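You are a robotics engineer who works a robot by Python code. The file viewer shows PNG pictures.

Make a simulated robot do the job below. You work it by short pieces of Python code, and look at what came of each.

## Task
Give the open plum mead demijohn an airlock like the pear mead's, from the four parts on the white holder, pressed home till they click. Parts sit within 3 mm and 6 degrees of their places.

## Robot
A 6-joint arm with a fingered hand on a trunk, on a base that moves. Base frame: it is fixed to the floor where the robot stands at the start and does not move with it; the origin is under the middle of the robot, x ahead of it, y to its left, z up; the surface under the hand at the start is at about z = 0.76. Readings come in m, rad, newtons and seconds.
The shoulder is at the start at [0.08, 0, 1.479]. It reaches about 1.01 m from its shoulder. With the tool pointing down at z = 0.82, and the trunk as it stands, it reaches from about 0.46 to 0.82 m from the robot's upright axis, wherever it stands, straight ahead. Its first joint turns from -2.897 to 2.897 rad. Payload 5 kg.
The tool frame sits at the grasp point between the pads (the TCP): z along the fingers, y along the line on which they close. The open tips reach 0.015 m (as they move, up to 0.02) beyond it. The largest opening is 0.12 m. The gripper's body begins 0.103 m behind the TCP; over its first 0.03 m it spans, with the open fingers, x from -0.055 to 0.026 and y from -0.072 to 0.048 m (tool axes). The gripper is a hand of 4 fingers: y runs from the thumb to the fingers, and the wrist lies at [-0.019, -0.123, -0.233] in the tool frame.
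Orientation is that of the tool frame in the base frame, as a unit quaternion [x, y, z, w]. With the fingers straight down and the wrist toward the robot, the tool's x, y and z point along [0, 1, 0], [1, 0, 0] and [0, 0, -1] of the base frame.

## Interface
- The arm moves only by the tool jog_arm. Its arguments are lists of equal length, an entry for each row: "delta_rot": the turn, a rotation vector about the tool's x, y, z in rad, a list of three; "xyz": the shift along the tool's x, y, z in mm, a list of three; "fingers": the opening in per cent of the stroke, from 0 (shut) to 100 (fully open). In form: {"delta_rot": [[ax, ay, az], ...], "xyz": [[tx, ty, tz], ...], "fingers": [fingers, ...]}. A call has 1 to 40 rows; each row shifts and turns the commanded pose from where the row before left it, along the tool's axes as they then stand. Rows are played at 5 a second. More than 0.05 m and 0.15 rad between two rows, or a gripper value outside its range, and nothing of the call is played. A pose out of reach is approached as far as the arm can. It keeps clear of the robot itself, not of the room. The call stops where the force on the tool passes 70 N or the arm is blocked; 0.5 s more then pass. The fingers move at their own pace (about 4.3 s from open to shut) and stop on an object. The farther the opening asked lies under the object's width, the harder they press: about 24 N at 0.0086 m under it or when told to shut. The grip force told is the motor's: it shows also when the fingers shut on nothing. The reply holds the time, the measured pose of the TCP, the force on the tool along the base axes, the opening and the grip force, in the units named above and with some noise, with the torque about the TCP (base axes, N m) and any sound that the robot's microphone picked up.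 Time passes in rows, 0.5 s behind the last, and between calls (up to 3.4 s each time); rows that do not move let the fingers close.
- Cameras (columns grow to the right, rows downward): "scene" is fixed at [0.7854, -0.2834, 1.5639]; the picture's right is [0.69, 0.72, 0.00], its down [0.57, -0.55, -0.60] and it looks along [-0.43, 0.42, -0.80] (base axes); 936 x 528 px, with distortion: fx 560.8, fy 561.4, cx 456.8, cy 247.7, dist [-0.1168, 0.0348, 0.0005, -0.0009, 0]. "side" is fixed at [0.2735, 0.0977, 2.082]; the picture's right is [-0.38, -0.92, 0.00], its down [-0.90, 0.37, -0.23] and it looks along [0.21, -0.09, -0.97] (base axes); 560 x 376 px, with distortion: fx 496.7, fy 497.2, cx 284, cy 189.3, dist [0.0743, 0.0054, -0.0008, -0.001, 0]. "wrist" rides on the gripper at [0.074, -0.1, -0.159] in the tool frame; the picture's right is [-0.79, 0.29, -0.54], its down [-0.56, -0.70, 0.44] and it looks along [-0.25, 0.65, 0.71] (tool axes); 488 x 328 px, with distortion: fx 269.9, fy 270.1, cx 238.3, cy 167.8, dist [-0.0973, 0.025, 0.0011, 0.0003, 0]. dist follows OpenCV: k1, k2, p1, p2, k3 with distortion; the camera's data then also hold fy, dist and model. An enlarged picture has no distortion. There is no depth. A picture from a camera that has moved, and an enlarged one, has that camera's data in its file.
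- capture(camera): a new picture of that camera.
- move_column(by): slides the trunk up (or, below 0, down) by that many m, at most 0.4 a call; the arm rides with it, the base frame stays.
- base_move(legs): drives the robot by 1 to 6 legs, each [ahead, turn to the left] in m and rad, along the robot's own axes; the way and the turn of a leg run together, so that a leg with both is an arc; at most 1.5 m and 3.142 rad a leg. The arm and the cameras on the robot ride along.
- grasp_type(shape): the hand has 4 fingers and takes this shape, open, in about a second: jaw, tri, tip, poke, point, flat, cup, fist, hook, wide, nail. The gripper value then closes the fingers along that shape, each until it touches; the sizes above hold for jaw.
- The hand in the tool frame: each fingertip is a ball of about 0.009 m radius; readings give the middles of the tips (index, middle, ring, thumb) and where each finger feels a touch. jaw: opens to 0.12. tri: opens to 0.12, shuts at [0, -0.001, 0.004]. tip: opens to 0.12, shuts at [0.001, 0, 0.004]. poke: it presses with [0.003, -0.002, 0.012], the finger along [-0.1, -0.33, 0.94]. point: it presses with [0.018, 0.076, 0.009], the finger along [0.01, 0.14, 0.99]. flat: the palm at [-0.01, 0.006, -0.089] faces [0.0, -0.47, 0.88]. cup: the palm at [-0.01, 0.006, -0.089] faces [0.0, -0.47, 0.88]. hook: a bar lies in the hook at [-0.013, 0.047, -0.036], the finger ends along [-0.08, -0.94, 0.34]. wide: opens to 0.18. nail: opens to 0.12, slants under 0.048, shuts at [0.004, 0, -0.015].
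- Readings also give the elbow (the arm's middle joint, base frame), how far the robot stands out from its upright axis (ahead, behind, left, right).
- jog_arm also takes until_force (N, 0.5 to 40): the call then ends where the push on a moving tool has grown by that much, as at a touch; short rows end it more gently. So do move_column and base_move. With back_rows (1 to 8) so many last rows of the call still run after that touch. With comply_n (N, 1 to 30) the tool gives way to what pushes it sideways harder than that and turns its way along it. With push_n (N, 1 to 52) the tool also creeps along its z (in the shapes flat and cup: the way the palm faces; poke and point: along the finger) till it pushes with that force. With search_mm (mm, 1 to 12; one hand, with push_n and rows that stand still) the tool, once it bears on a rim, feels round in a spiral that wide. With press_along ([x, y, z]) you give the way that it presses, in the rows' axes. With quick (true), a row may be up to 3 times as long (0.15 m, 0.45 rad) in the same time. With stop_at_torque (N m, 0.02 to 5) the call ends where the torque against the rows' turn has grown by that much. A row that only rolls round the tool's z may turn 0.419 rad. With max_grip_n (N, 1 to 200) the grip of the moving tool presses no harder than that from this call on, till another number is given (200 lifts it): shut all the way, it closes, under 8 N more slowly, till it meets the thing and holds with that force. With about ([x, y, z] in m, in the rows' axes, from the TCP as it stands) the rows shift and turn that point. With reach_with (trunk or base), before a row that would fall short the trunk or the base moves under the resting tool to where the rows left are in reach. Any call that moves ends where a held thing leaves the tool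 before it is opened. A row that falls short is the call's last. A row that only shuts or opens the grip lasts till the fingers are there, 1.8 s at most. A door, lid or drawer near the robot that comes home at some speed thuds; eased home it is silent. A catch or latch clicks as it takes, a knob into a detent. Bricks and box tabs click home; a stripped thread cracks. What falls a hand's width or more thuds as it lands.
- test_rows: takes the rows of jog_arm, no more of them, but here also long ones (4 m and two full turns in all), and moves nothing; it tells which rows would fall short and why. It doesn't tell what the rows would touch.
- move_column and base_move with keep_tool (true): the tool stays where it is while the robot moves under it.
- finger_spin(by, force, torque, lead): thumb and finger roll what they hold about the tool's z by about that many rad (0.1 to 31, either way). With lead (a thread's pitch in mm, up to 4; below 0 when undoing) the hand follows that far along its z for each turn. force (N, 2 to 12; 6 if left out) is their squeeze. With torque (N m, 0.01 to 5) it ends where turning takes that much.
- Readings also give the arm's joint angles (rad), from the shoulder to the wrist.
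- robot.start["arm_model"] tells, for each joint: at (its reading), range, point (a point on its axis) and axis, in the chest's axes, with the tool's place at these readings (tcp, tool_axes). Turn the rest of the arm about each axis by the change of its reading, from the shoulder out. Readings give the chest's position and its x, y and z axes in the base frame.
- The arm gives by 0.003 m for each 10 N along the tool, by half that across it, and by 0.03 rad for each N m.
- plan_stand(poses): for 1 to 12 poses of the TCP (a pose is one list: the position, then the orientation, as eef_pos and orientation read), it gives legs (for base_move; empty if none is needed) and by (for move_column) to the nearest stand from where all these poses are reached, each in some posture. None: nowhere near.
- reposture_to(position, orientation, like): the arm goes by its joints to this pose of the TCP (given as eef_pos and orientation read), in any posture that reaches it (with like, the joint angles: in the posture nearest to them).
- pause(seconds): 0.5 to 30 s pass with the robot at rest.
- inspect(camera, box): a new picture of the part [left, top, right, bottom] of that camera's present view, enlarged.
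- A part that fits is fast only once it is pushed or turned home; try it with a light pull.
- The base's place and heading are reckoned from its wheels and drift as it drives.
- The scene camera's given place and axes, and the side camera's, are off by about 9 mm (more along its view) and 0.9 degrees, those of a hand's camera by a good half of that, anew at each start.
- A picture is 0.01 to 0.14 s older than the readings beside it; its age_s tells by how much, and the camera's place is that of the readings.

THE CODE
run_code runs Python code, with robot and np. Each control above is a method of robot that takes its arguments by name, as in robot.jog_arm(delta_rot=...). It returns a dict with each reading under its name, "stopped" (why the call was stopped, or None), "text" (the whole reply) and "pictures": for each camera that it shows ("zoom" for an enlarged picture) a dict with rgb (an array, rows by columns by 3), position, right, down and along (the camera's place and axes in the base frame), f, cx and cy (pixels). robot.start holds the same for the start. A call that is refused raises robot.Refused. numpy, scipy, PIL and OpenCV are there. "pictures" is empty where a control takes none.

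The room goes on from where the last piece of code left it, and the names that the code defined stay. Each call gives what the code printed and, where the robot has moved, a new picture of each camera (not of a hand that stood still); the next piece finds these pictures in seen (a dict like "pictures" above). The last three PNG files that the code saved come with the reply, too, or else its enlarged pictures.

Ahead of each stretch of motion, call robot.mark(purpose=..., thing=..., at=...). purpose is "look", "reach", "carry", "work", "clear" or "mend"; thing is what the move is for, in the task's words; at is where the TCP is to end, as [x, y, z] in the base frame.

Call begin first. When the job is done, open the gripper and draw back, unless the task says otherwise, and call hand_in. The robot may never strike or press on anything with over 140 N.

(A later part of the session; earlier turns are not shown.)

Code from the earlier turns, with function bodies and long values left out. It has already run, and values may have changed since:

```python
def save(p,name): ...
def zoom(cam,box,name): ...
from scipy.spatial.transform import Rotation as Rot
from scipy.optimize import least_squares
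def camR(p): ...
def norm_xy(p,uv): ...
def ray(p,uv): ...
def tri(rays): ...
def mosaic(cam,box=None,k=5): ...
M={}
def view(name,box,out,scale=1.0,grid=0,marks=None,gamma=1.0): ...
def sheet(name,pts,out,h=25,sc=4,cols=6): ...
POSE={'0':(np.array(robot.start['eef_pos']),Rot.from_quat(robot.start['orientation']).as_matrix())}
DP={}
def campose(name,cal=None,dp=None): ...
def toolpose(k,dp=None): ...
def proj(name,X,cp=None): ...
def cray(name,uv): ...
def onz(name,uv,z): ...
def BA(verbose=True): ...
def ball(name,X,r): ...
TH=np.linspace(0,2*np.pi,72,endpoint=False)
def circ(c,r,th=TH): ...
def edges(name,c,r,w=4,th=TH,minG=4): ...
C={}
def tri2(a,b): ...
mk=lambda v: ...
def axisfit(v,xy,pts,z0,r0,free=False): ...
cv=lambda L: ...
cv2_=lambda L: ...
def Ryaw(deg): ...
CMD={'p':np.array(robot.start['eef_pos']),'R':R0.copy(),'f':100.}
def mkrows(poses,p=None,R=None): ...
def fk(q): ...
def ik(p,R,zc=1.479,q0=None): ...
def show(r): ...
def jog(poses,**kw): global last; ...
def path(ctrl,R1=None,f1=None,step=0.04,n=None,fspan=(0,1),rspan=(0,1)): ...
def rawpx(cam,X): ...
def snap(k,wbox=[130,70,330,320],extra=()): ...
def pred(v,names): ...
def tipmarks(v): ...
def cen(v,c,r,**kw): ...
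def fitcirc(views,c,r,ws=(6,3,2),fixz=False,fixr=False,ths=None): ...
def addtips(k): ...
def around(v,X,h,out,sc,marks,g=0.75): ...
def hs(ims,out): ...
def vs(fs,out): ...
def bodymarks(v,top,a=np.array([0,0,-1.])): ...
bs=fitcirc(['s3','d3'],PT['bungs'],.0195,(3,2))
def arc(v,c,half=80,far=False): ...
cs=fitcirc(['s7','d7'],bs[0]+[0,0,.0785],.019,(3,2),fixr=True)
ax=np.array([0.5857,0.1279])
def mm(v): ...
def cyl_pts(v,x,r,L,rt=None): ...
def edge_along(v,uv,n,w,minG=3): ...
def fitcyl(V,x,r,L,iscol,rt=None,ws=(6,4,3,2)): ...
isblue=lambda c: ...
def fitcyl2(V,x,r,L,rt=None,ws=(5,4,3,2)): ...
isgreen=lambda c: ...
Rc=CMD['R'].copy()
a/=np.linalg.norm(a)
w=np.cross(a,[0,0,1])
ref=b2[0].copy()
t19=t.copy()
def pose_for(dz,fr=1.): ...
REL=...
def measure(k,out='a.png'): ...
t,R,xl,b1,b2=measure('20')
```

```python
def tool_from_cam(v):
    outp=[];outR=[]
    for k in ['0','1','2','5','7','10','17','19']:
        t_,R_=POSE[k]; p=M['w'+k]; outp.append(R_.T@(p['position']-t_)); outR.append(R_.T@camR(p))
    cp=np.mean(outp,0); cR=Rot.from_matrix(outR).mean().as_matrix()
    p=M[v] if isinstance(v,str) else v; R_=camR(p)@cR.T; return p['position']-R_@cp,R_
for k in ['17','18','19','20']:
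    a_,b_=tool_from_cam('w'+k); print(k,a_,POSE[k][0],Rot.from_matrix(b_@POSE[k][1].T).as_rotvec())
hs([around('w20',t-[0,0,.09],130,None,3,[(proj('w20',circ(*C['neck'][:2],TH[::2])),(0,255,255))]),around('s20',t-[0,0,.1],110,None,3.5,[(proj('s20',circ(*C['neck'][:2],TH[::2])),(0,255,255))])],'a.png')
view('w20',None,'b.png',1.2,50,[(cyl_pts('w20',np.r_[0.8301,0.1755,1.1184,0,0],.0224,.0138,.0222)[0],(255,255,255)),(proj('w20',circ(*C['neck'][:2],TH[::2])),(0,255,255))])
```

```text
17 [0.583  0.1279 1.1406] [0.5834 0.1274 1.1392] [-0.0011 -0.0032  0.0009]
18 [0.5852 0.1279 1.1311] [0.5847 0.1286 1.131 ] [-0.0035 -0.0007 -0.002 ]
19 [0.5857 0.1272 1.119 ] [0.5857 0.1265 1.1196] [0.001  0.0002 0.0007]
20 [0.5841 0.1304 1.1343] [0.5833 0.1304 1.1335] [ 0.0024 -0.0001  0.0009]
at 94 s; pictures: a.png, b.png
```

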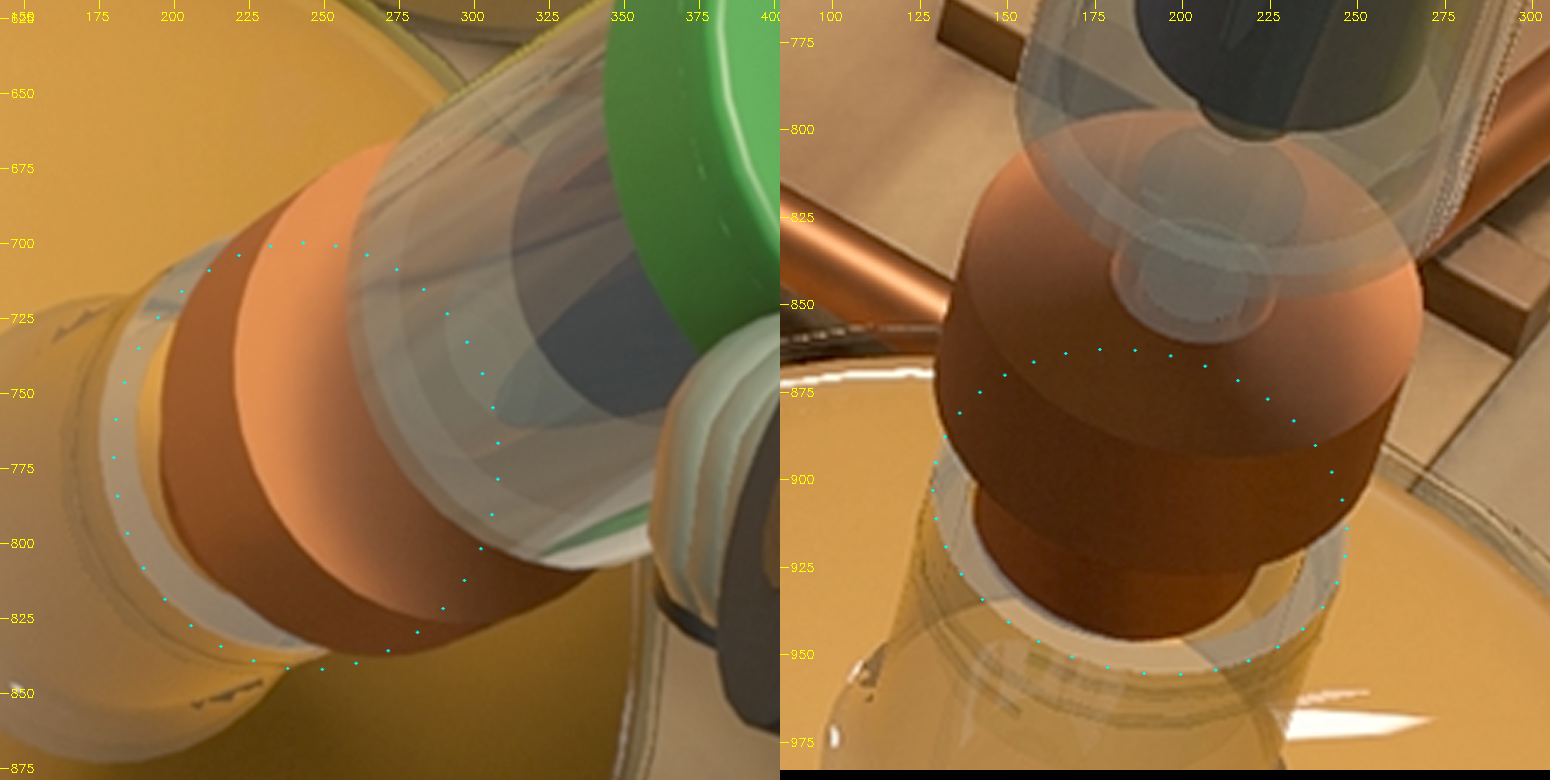

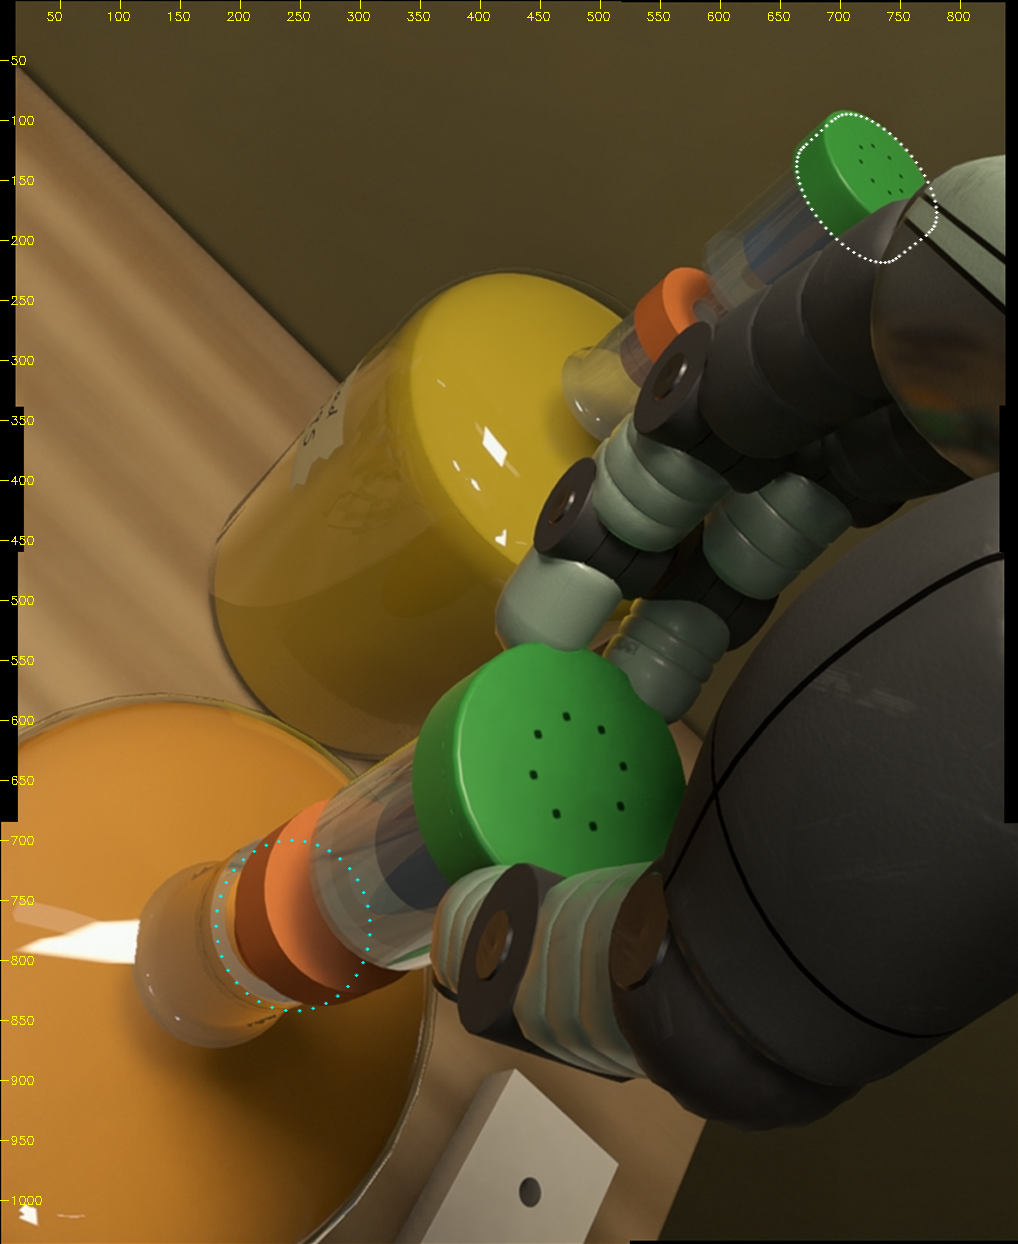

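```python
PEAR=np.array([0.8301,0.1755,1.1184]); NECK=np.r_[ax,1.0200]
def localize(k,init=(0,0,0),useneck=True):
    v='w'+k; DP[k]=np.r_[init,0,0,0].astype(float)
    for w in (5,3,2):
        D=[]
        def model():
            out=[cyl_pts(v,np.r_[PEAR,0,0],.0224,.0138,.0222)]
            if useneck:
                th=arcs; out.append((proj(v,circ(NECK,.01835,th)),proj(v,circ(NECK,.01835,th+.01))))
            return out
        arcs=arc(v,NECK,85)
        for i,(uv,uv2) in enumerate(model()):
            tt=uv2-uv; n=np.stack([tt[:,1],-tt[:,0]],1); n/=np.linalg.norm(n,axis=1)[:,None]
            e=edge_along(v,uv,n,w); ok=np.array([q is not None and (i>0 or isgreen(q[1])!=isgreen(q[2])) for q in e]); s=np.array([q[0] if q else 0 for q in e])
            D.append((uv+s[:,None]*n,n,ok))
        def f(y):
            DP[k]=y.copy()
            return np.r_[np.concatenate([np.sum((m[0]-d[0])*d[1],1)[d[2]] for m,d in zip(model(),D)])/1.5,y/np.array([.001,.0015,.0007,.002,.002,.003])]
        s=least_squares(f,DP[k].copy(),x_scale=.001,loss='soft_l1'); DP[k]=s.x
    print('dp',k,DP[k],np.median(np.abs(s.fun))*1.5,len(s.fun))
def refit(k,out='a.png'):
    t,R=toolpose(k); V=['w'+k,'s'+k]
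    xl=fitcyl(V,np.r_[t+R@REL['lid'],0,0],.0224,.0138,isgreen,rt=.0222,ws=(10,6,4,3,2)); print('lid',xl)
    b1=fitcirc(V,t+R@REL['b1'],.0195,(7,3,2),fixr=True,ths={v:arc(v,bs[0],100) for v in V}); print('bung top',b1)
    b2=fitcirc(V,b1[0]-[0,0,.016],.0195,(4,3,2),fixr=True,ths={v:arc(v,bs[0],80) for v in V}); print('flange bottom',b2)
    xb=fitcyl2(V,np.r_[xl[0][:3]-[0,0,.0103],0,0],.0119,.039,.0117); print('bell',xb)
    def mm(v): return [(proj(v,circ(c[0],c[1],TH[::2])),(0,255,0)) for c in (b1,b2)]+[(cyl_pts(v,xl[0],.0224,.0138,.0222)[0],(255,255,255)),(cyl_pts(v,xb[0],.0119,.039)[0],(255,0,255)),(proj(v,circ(NECK,.01835,TH[::2])),(0,255,255))]
    hs([around(V[0],t-[0,0,.045],230,None,1.7,mm(V[0])),around(V[1],t-[0,0,.055],210,None,1.9,mm(V[1]))],out)
    return t,R,xl,b1,b2
localize('20',(0,-0.002,0))
t,R,xl,b1,b2=refit('20')
```

```text
dp 20 [-0.0002 -0.002   0.0003 -0.0003 -0.0003  0.0007] 0.19155468897547534 85
lid (array([0.5851, 0.1281, 1.1344, 0.0079, 0.0257]), np.float64(0.23142838950126887), 60)
bung top (array([0.5849, 0.1268, 1.0524]), 0.0195, 0.125, 69)
flange bottom (array([0.5849, 0.1265, 1.0363]), 0.0195, 0.091, 69)
bell (array([ 0.5854,  0.128 ,  1.1243, -0.0025,  0.0181]), np.float64(0.2372846578486372), 51)
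at 94 s; pictures: a.png
```

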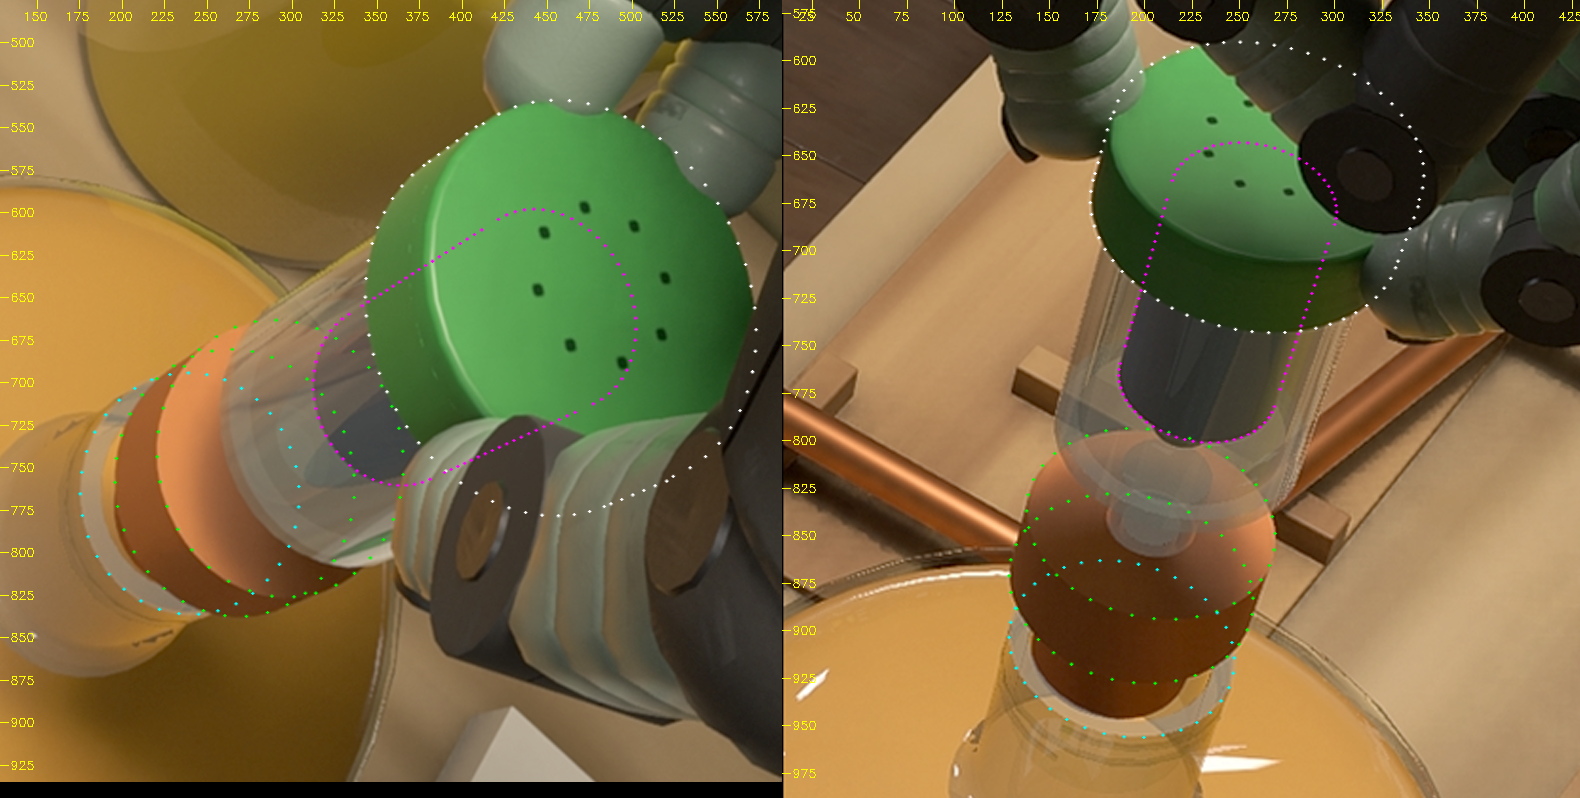

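```python
def setup_true(t,xl,b2):
    global w,ref,tref,Rc
    CMD['p']=t.copy(); Rc=CMD['R'].copy()
    a=xl[0][:3]-b2[0]; a/=np.linalg.norm(a); w=np.cross(a,[0,0,1]); ref=b2[0].copy(); tref=t.copy(); print('w',w,'shift',ax-ref[:2])
def pose_for(dz,fr=1.):
    Qf=Rot.from_rotvec(w*fr).as_matrix(); xy=ref[:2]+(ax-ref[:2])*fr
    return (np.r_[xy,ref[2]+dz]+Qf@(tref-ref),Qf@Rc,20)
setup_true(t,xl,b2)
r=jog([pose_for(0.0003,0.5),pose_for(0.0),pose_for(-0.0015),pose_for(-0.004),pose_for(-0.007),pose_for(-0.010),pose_for(-0.0125),pose_for(-0.014)],until_force=4)
snap('21',extra=[C['neck'][0]-[0,0,0.04]]); localize('21',useneck=bool(r['stopped'])); t,R,xl,b1,b2=refit('21')
```

```text
w [ 0.0157 -0.0025  0.    ] shift [0.0008 0.0014]
time_s: 96.4
eef_pos: [0.586, 0.1287, 1.1201]
orientation: [0.572, 0.82, 0.009, 0.002]
ft_force: [-0.6, -0.6, 0.2]
ft_torque: [-0.01, -0.02, 0.0]
width: 0.0351
finger_force: 24.1
shape: tri
fingertips: [[0.0112, 0.0261, 0.0047], [-0.0111, 0.0265, 0.004], [-0.0327, -0.0049, -0.0778], [0.0002, -0.0284, 0.0035]]
touch: [[0.0082, 0.0201, 0.004], [-0.0091, 0.0203, 0.004], -, [0.001, -0.0215, 0.0029]]
joint angles: [-0.166, 0.227, 0.0, 2.122, 0.12, -1.695, -0.131]
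elbow: [0.2086, 0.019, 1.1419]
joints allow a turn about the tool's z of: [1.222, -1.047]
trunk travel left (down, up): [-0.808, 0.032]
robot x, y, heading: [-0.0017, 0.0022, -0.001]
stands out: [0.661, 0.296, 0.338, 0.338]
chest position: [-0.0003, -0.0002, 1.5284]
chest axes: [[1.0, 0.0, -0.0001], [0.0, 1.0, 0.0], [0.0001, 0.0, 1.0]]
>> cmd [0.5837 0.1283 1.1198] err mm [2.3373 0.4409 0.3099] rot err [ 0.0028 -0.0025  0.0036]
dp 21 [-0.      0.     -0.0001  0.      0.0003  0.    ] 0.11040687736660948 52
lid (array([0.5855, 0.1279, 1.1213, 0.0234, 0.011 ]), np.float64(0.2728784248256493), 57)
bung top (array([0.5858, 0.128 , 1.039 ]), 0.0195, 0.168, 64)
flange bottom (array([0.5857, 0.1279, 1.0231]), 0.0195, 0.173, 80)
bell (array([ 0.5865,  0.1279,  1.1106,  0.0142, -0.0217]), np.float64(0.21736244885707168), 37)
at 96 s; pictures: scene, wrist, side, a.png
```

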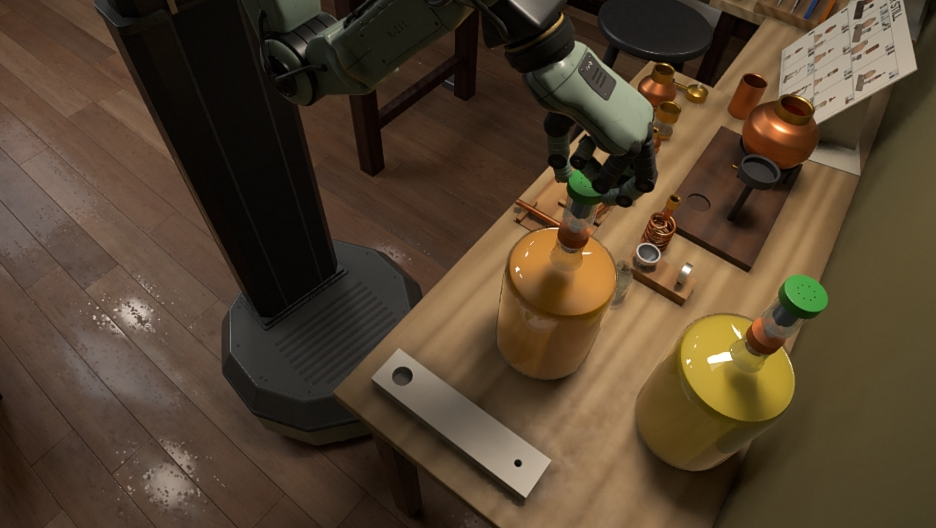

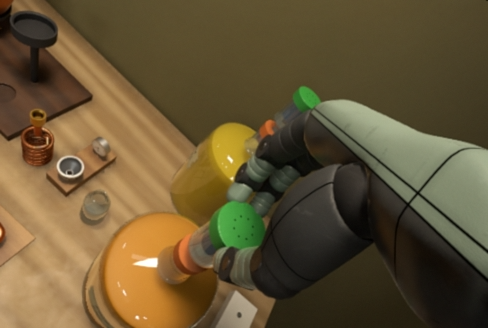

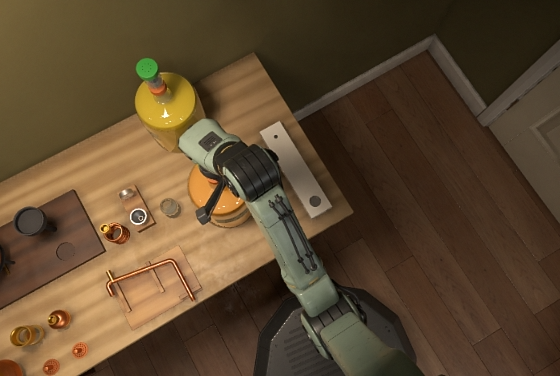

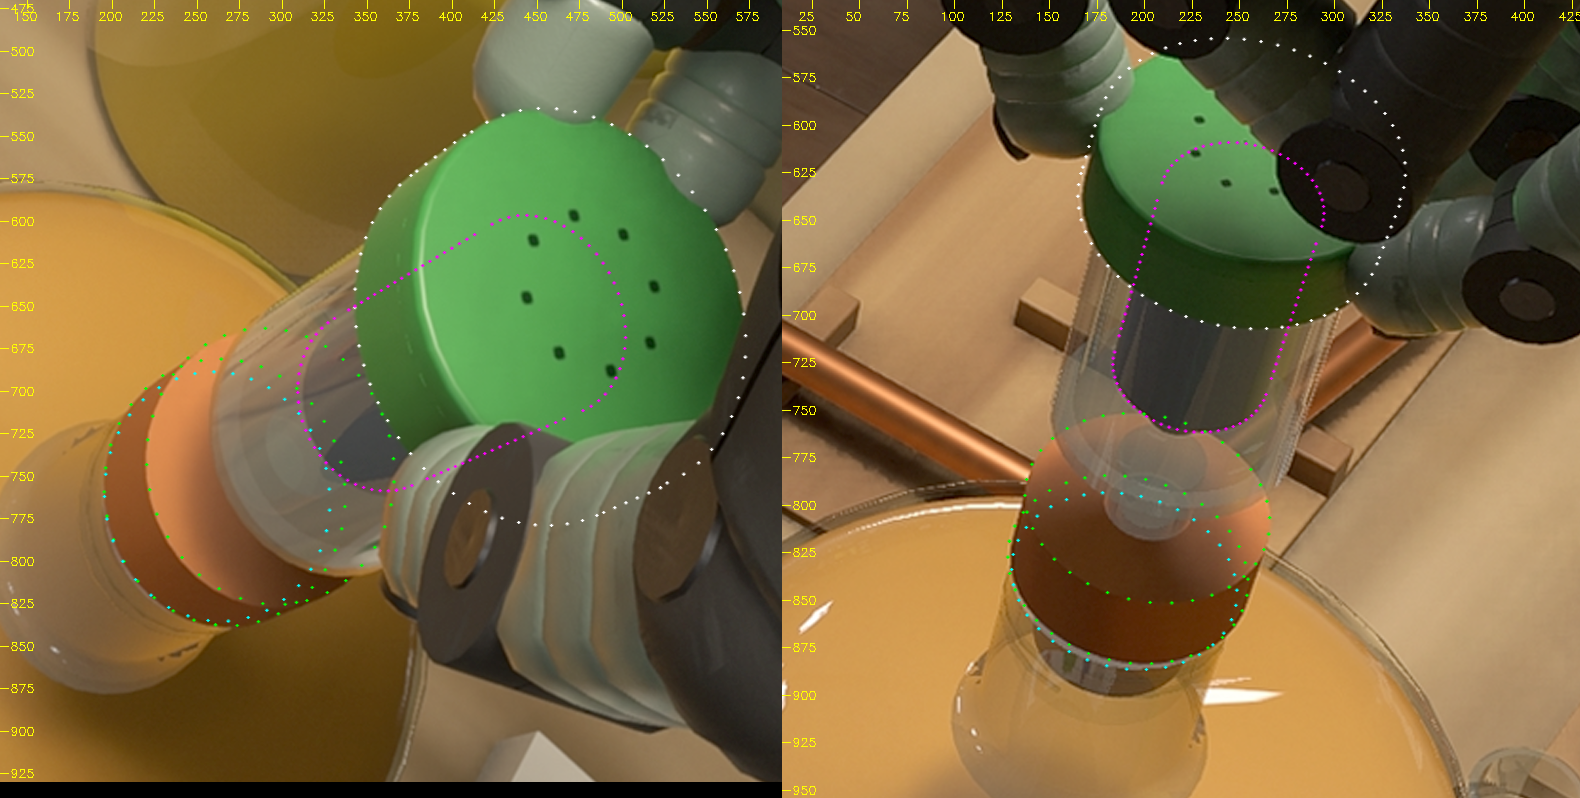

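```python
p0=CMD['p'].copy()
r=jog([(p0+[0,0,-z],CMD['R'],20) for z in [.002,.0045,.007,.009,.011,.0125,.014,.014,.014]],until_force=27)
zoom('scene',[545,160,625,265],'b')
```

```text
time_s: 98.5
eef_pos: [0.5857, 0.129, 1.1146]
orientation: [0.571, 0.821, 0.012, 0.005]
ft_force: [-0.9, 0.3, 15.5]
mean force: [-0.72, -0.66, 16.24]
ft_torque: [-0.02, 0.06, 0.04]
width: 0.0356
finger_force: 24.0
shape: tri
fingertips: [[0.0119, 0.0253, 0.0043], [-0.0124, 0.0272, 0.004], [-0.0327, -0.0049, -0.0778], [0.0002, -0.0284, 0.0035]]
touch: [[0.0074, 0.0204, 0.0036], [-0.0094, 0.0206, 0.0031], -, [0.001, -0.0208, 0.003]]
joint angles: [-0.166, 0.215, 0.0, 2.112, 0.12, -1.667, -0.134]
elbow: [0.2005, 0.0198, 1.1373]
joints allow a turn about the tool's z of: [1.222, -1.222]
trunk travel left (down, up): [-0.808, 0.032]
robot x, y, heading: [-0.0017, 0.0022, -0.001]
stands out: [0.661, 0.296, 0.338, 0.338]
chest position: [-0.0023, 0.0008, 1.5281]
chest axes: [[1.0, 0.0, 0.0015], [0.0, 1.0, 0.0004], [-0.0015, -0.0004, 1.0]]
>> cmd [0.5837 0.1283 1.1058] err mm [2.0373 0.7409 8.8099] rot err [ 0.0042 -0.0108  0.0064]
b (526, 936, 3) {'position': array([ 0.7854, -0.2834,  1.5639]), 'right': array([0.6946, 0.7194, 0.    ]), 'down': array([ 0.5738, -0.554 , -0.6033]), 'along': array([-0.434 ,  0.419 , -0.7975]), 'f': 2774.8, 'cx': -173.0, 'cy': 439.5, 'age_s': 0.078}
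at 99 s; pictures: scene, wrist, side, b.png
```

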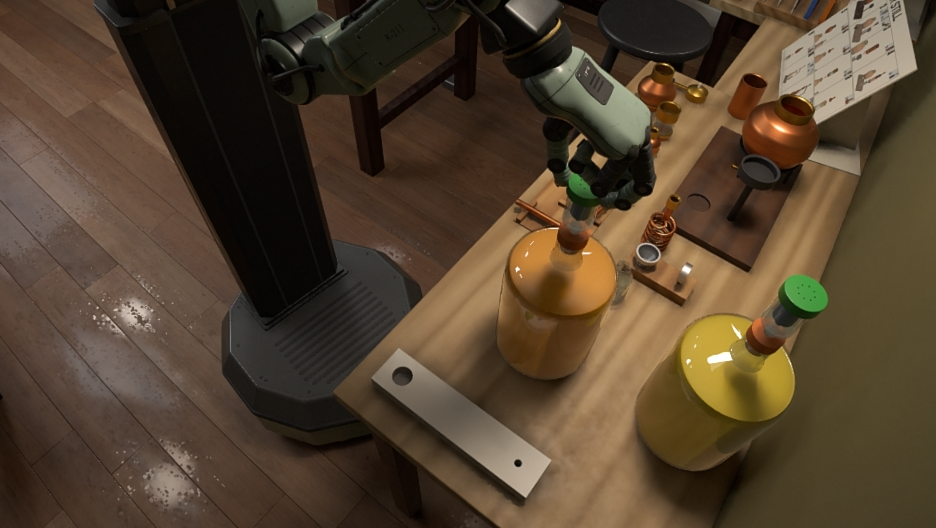

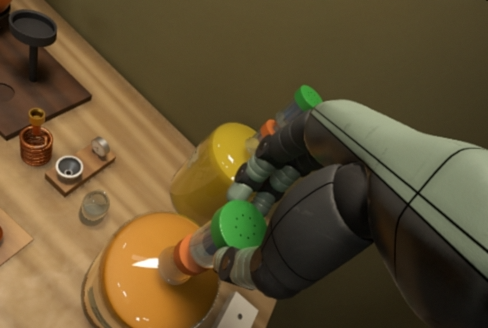

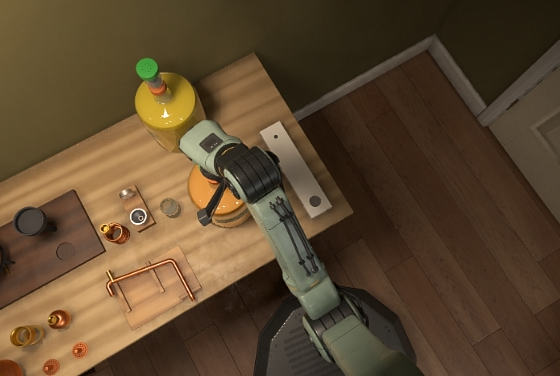

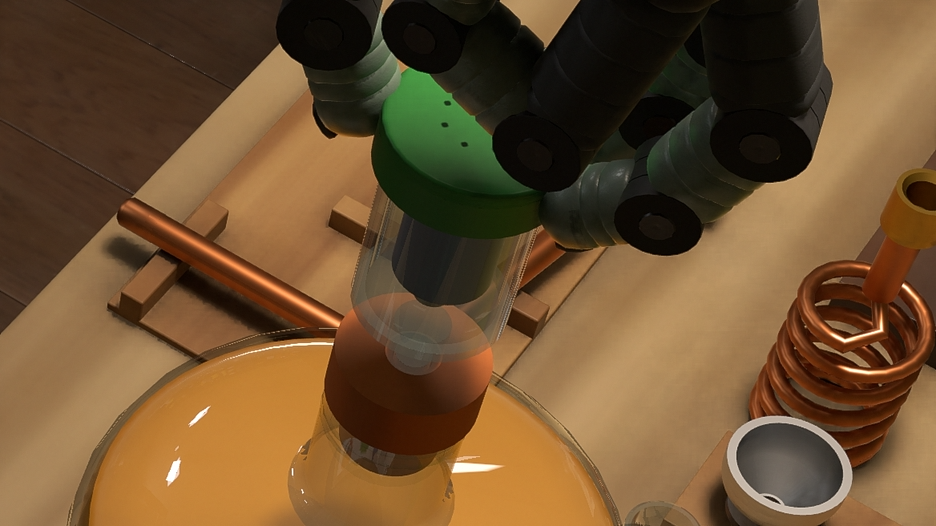

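```python
p0=CMD['p'].copy()
r=jog([(p0+[0,0,-z],CMD['R'],20) for z in [.0015,.003,.004,.004,.004]],until_force=14)
zoom('scene',[545,160,625,265],'b')
```

```text
time_s: 99.7
eef_pos: [0.5858, 0.1301, 1.1131]
orientation: [0.571, 0.821, 0.013, 0.006]
ft_force: [-0.7, -1.5, 17.8]
mean force: [-0.65, -1.31, 19.11]
ft_torque: [0.02, 0.01, -0.01]
width: 0.0364
finger_force: 23.7
shape: tri
fingertips: [[0.0111, 0.0241, 0.0043], [-0.012, 0.0259, 0.0036], [-0.0327, -0.0049, -0.0778], [0.0008, -0.0288, 0.0023]]
touch: [[0.009, 0.0187, 0.003], [-0.0084, 0.0205, 0.0023], -, [0.0005, -0.0218, 0.0031]]
joint angles: [-0.166, 0.213, 0.0, 2.107, 0.12, -1.656, -0.134]
elbow: [0.2032, 0.0208, 1.1391]
joints allow a turn about the tool's z of: [1.222, -1.222]
trunk travel left (down, up): [-0.808, 0.032]
robot x, y, heading: [-0.0017, 0.0022, -0.001]
stands out: [0.661, 0.296, 0.338, 0.338]
chest position: [-0.0026, 0.0005, 1.5281]
chest axes: [[1.0, -0.0001, 0.0017], [0.0001, 1.0, 0.0006], [-0.0017, -0.0006, 1.0]]
>> cmd [0.5837 0.1283 1.1018] err mm [ 2.1373  1.8409 11.3099] rot err [ 0.0047 -0.0136  0.0064]
b (526, 936, 3) {'position': array([ 0.7854, -0.2834,  1.5639]), 'right': array([0.6946, 0.7194, 0.    ]), 'down': array([ 0.5738, -0.554 , -0.6033]), 'along': array([-0.434 ,  0.419 , -0.7975]), 'f': 2774.8, 'cx': -173.0, 'cy': 439.5, 'age_s': 0.08}
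at 100 s; pictures: scene, wrist, side, b.png
```

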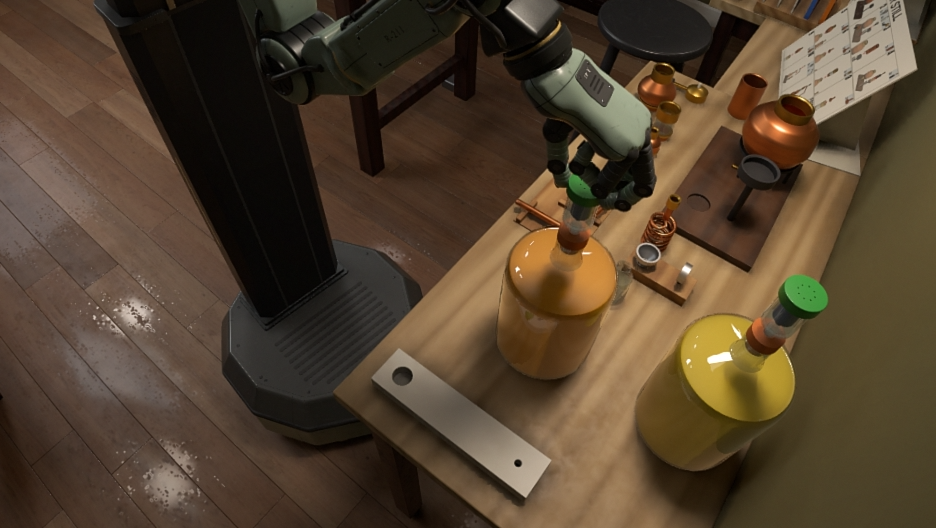

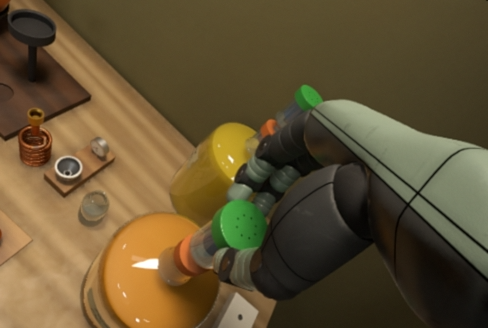

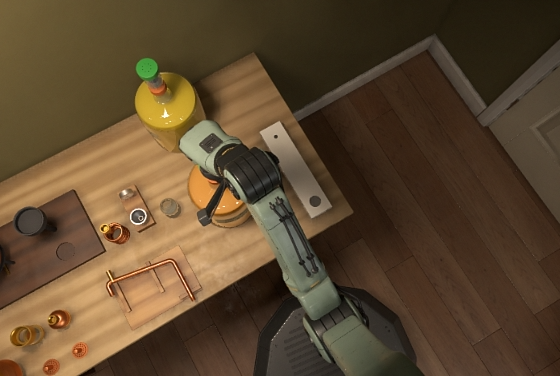

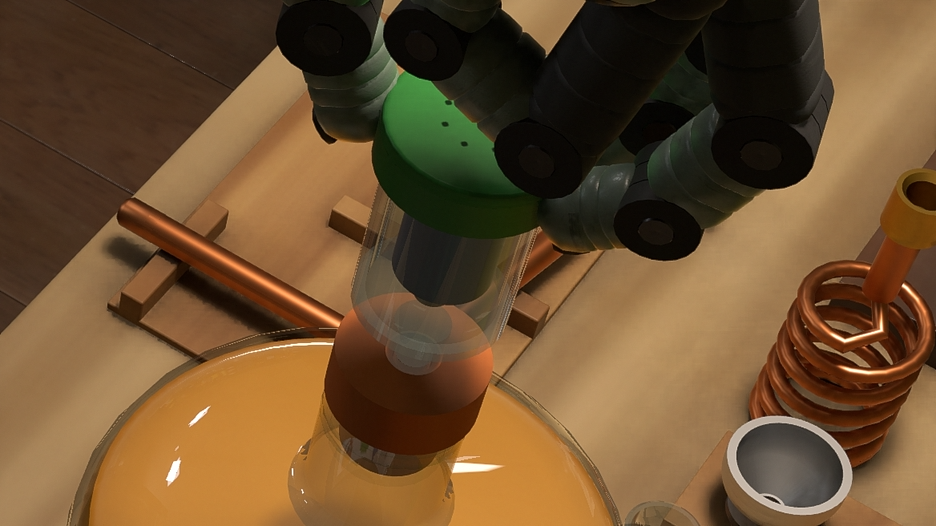

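```python
snap('22',extra=[C['neck'][0]-[0,0,0.04]])
for v in ['s7','s16','s17','s19','s21','s22']:
    c=fitcirc([v],bs[0],.0195,(6,3,2),fixz=True,fixr=True,ths={v:arc(v,bs[0],100)})
    c2=fitcirc([v],bs[0]-[0,0,.016],.0195,(6,3,2),fixz=True,fixr=True,ths={v:arc(v,bs[0],80)})
    print(v,(c[0][:2]-ax)*1000,c[2:],(c2[0][:2]-ax)*1000,c2[2:])
REL['lid']=REL['lid']+[0,0,-0.004];REL['b1']=REL['b1']+[0,0,-0.004]
localize('22',useneck=False); t,R,xl,b1,b2=refit('22','b.png'); print(R.T@(xl[0][:3]-t))
hs([around(v,bs[0]-[0,0,.005],110,None,3.5,None,0.6) for v in ['s16','s22']],'a.png')
```

```text
s7 [-0.0474  0.0092] (0.005, 40) [-0.0401  0.0653] (0.001, 40)
s16 [-0.054   0.0277] (0.008, 40) [-0.0403  0.0815] (0.002, 40)
s17 [-0.0515  0.0278] (0.073, 36) [-0.0112  0.0817] (0.023, 9)
s19 [-0.1914  0.3671] (0.004, 36) [-0.3259  0.4661] (0.004, 40)
s21 [-0.7279  2.2235] (0.011, 31) [-0.6784  2.1914] (0.004, 40)
s22 [ 0.5938 -0.1898] (0.038, 30) [ 0.569  -0.1485] (0.01, 40)
dp 22 [0.0001 0.     0.0001 0.0002 0.     0.    ] 0.12888812093335789 53
lid (array([ 0.5862,  0.1282,  1.1181,  0.0081, -0.0035]), np.float64(0.029605208967346898), 66)
bung top (array([0.5873, 0.1325, 1.0348]), 0.0195, 0.145, 16)
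flange bottom (array([0.5875, 0.1326, 1.0184]), 0.0195, 0.235, 14)
bell (array([0.5868, 0.1288, 1.108 , 0.0037, 0.0161]), np.float64(0.17709544086955625), 42)
[-0.0019 -0.0003 -0.0049]
at 100 s; pictures: b.png, a.png
```

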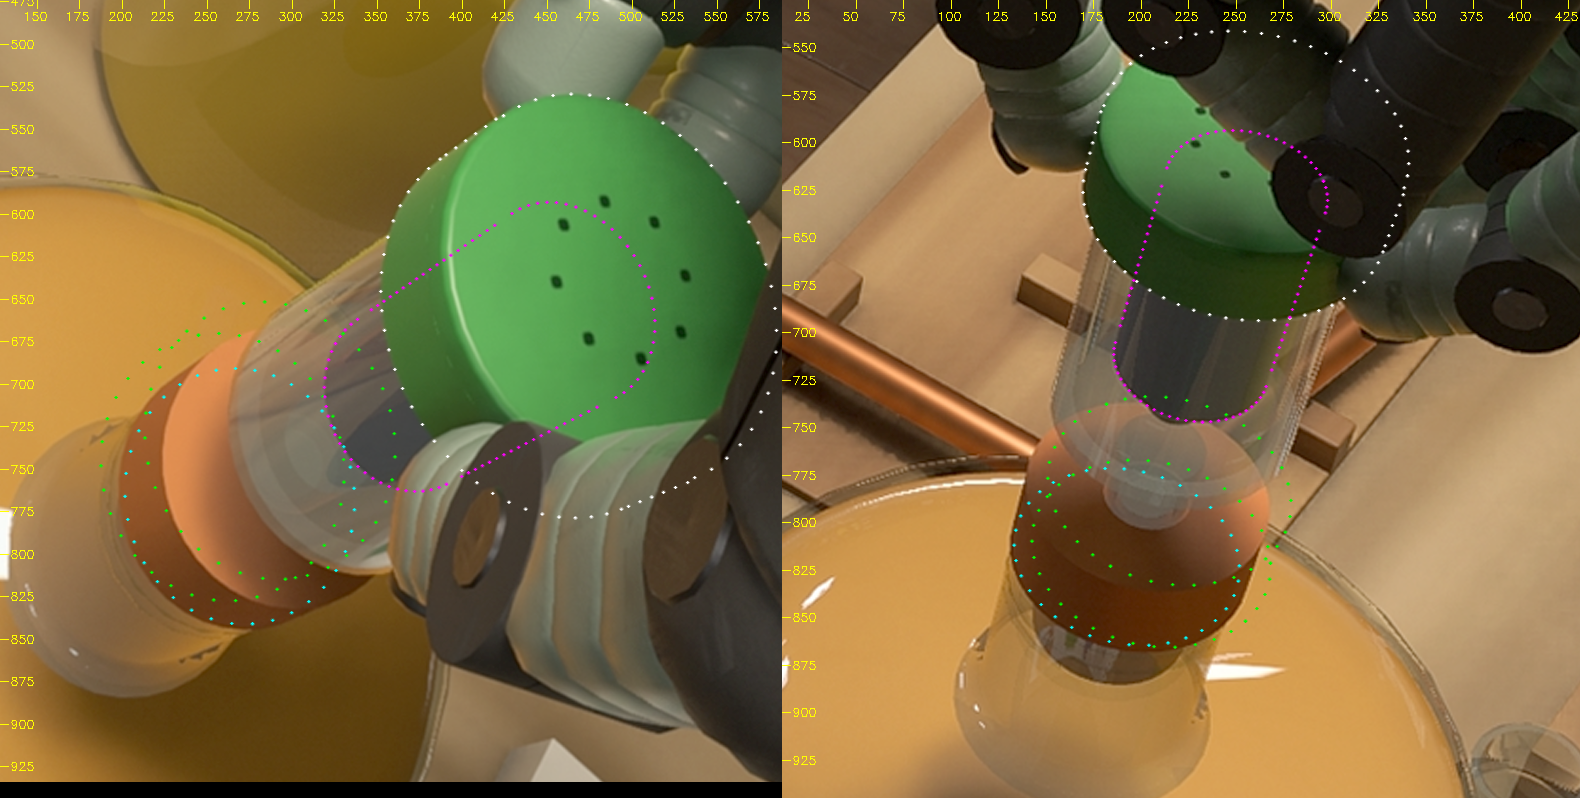

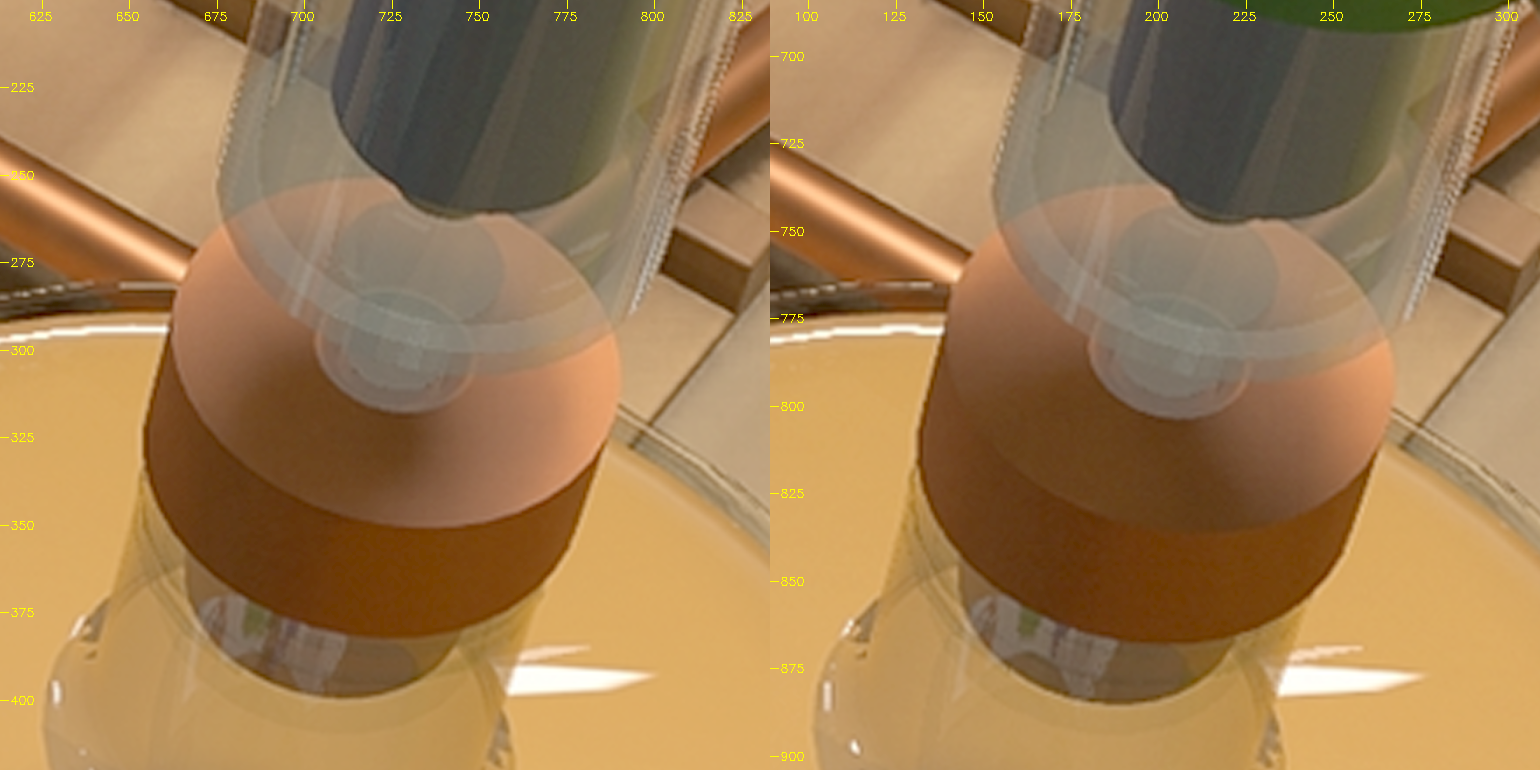

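```python
REL['lid']=R.T@(xl[0][:3]-t); REL['b1']=R.T@(np.array([0.5863,0.1277,1.0363])-t)
p0=CMD['p'].copy()
robot.mark(purpose='mend',thing='lift the airlock fully clear and press its bung home again in the plum mead demijohn neck',at=[t[0],t[1],1.114])
r=jog([(np.r_[p0[:2],z],CMD['R'],20) for z in [1.105,1.109,1.113,1.117,1.122,1.128,1.134,1.139,1.143,1.145]])
snap('23',extra=[C['neck'][0]-[0,0,0.04]]); localize('23'); t,R,xl,b1,b2=refit('23')
```

```text
time_s: 101.9
eef_pos: [0.5857, 0.1285, 1.145]
orientation: [0.572, 0.82, 0.008, 0.003]
ft_force: [0.4, 0.4, 0.2]
ft_torque: [0.02, 0.0, -0.01]
width: 0.0357
finger_force: 23.8
shape: tri
fingertips: [[0.0116, 0.0248, 0.0033], [-0.0103, 0.026, 0.0024], [-0.0327, -0.0049, -0.0778], [0.0008, -0.0288, 0.0023]]
touch: [[0.0074, 0.0199, 0.0036], [-0.0091, 0.0209, 0.0024], -, [0.0013, -0.0222, 0.0026]]
joint angles: [-0.168, 0.271, 0.0, 2.15, 0.12, -1.766, -0.12]
elbow: [0.2247, 0.0219, 1.1463]
joints allow a turn about the tool's z of: [1.047, -0.873]
trunk travel left (down, up): [-0.808, 0.032]
robot x, y, heading: [-0.0017, 0.0022, -0.001]
stands out: [0.661, 0.296, 0.338, 0.338]
chest position: [0.0002, -0.0006, 1.528]
chest axes: [[1.0, 0.0, -0.0002], [0.0, 1.0, -0.0001], [0.0002, 0.0001, 1.0]]
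>> cmd [0.5837 0.1283 1.145 ] err mm [2.0373 0.2409 0.    ] rot err [-0.     -0.003   0.0036]
dp 23 [ 0.0011  0.0011 -0.0003  0.0002  0.0001 -0.0007] 0.1595910363190202 85
lid (array([ 0.586 ,  0.1288,  1.1486,  0.0235, -0.0033]), np.float64(0.21014219222027533), 63)
bung top (array([0.5848, 0.1284, 1.0665]), 0.0195, 0.053, 73)
flange bottom (array([0.5846, 0.1283, 1.0505]), 0.0195, 0.002, 70)
bell (array([ 0.5874,  0.1274,  1.1387,  0.0483, -0.0418]), np.float64(0.19787424570442902), 57)
at 102 s; pictures: scene, wrist, side, a.png
```

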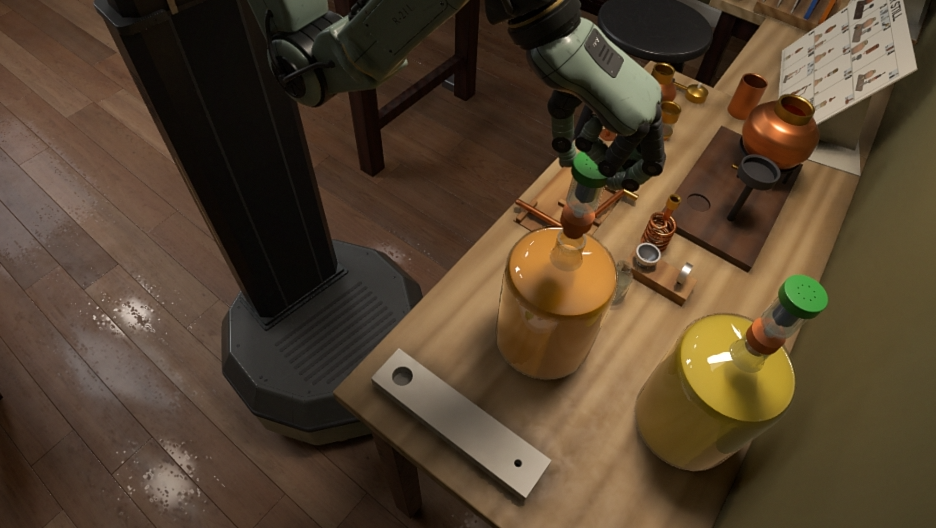

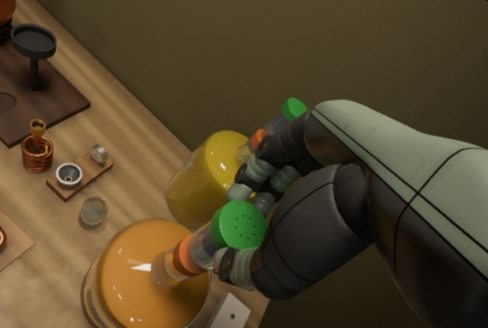

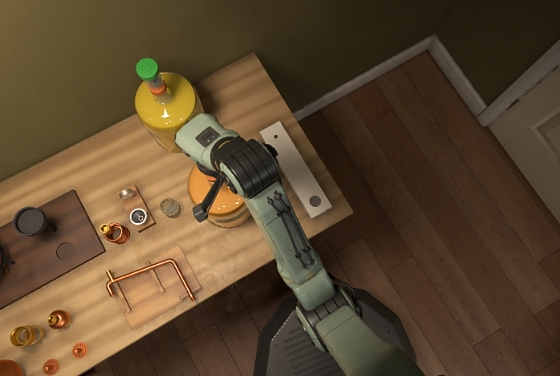

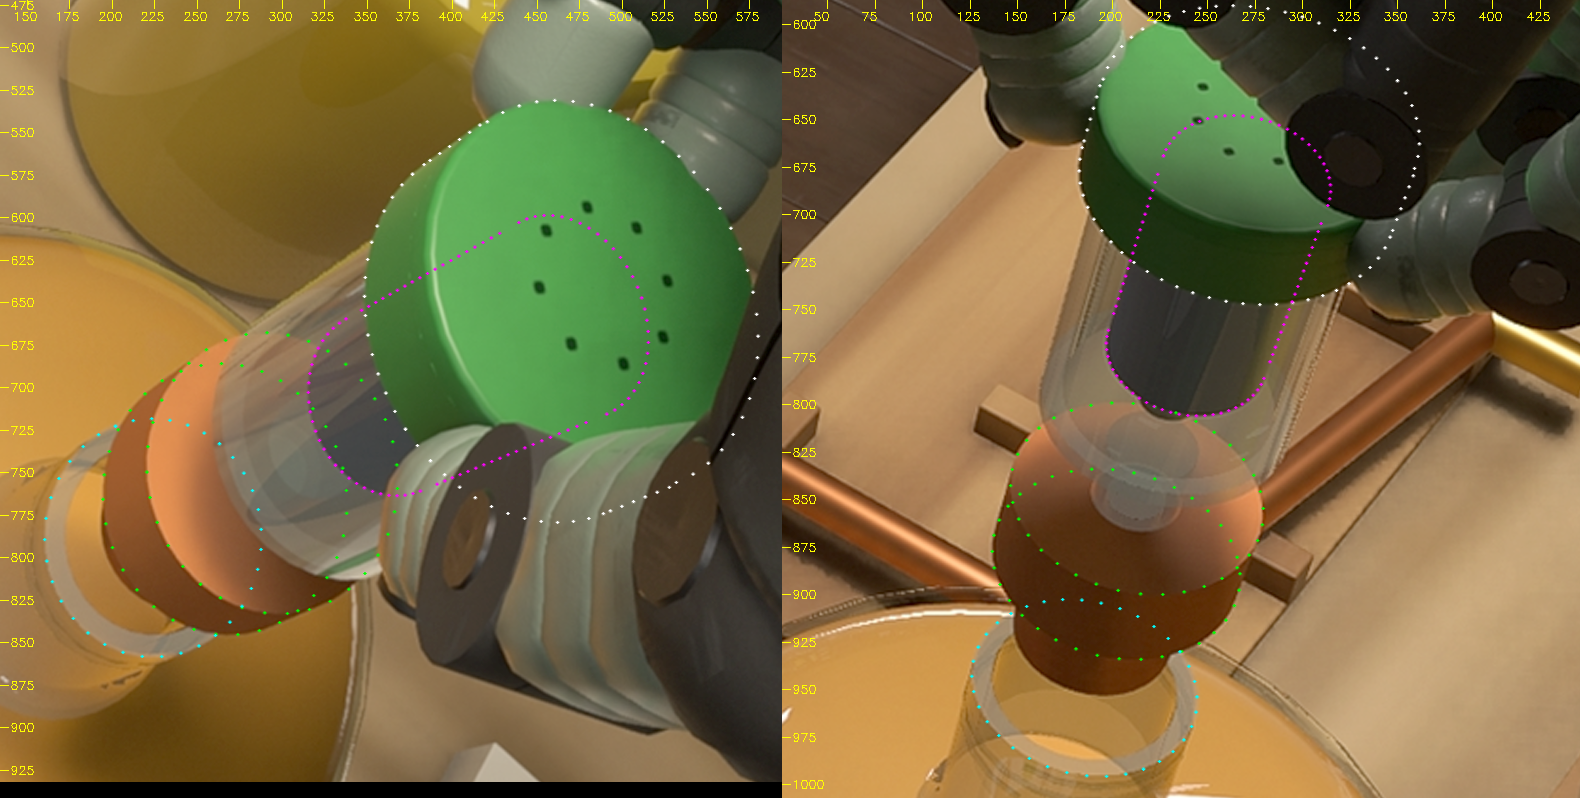

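```python
setup_true(t,xl,b2)
r=jog([pose_for(-0.002,0.2),pose_for(-0.005,0.45)]+[pose_for(-d,0.6) for d in [.009,.012,.015,.019,.023,.026,.028]],until_force=4)
if not r['stopped']:
    r=jog([pose_for(-d,0.6) for d in [.030,.0325,.035,.0375,.0395,.041,.0425,.0425,.0425]],until_force=27)
zoom('scene',[545,160,625,265],'b')
```

```text
w [ 0.0049 -0.0143  0.    ] shift [ 0.0011 -0.0004]
time_s: 103.8
eef_pos: [0.5844, 0.1277, 1.132]
orientation: [0.572, 0.82, 0.01, 0.004]
ft_force: [-0.1, -0.5, 0.0]
ft_torque: [-0.01, -0.01, -0.01]
width: 0.0357
finger_force: 23.8
shape: tri
fingertips: [[0.0116, 0.0248, 0.0033], [-0.0105, 0.0256, 0.0044], [-0.0327, -0.0049, -0.0778], [0.0008, -0.0288, 0.0023]]
touch: [[0.008, 0.0198, 0.0028], [-0.0086, 0.02, 0.0024], -, [0.0014, -0.0215, 0.003]]
joint angles: [-0.164, 0.244, 0.0, 2.138, 0.122, -1.726, -0.127]
elbow: [0.2132, 0.0213, 1.1462]
joints allow a turn about the tool's z of: [1.222, -1.047]
trunk travel left (down, up): [-0.808, 0.032]
robot x, y, heading: [-0.0017, 0.0022, -0.001]
stands out: [0.66, 0.296, 0.338, 0.338]
chest position: [0.0002, -0.0006, 1.5279]
chest axes: [[1.0, 0.0, -0.0001], [0.0, 1.0, -0.0001], [0.0001, 0.0001, 1.0]]
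stopped in row 7: the force on the tool changed by as much as was asked; the commanded pose now lies on the row's line, as far along as the tool got
>> cmd [0.5866 0.1291 1.1168] err mm [-2.2386 -1.4044 15.2406] rot err [-0.0009  0.0017  0.0036]
b (526, 936, 3) {'position': array([ 0.7854, -0.2834,  1.5639]), 'right': array([0.6946, 0.7194, 0.    ]), 'down': array([ 0.5738, -0.554 , -0.6033]), 'along': array([-0.434 ,  0.419 , -0.7975]), 'f': 2774.8, 'cx': -173.0, 'cy': 439.5, 'age_s': 0.082}
at 104 s; pictures: scene, wrist, side, b.png
```

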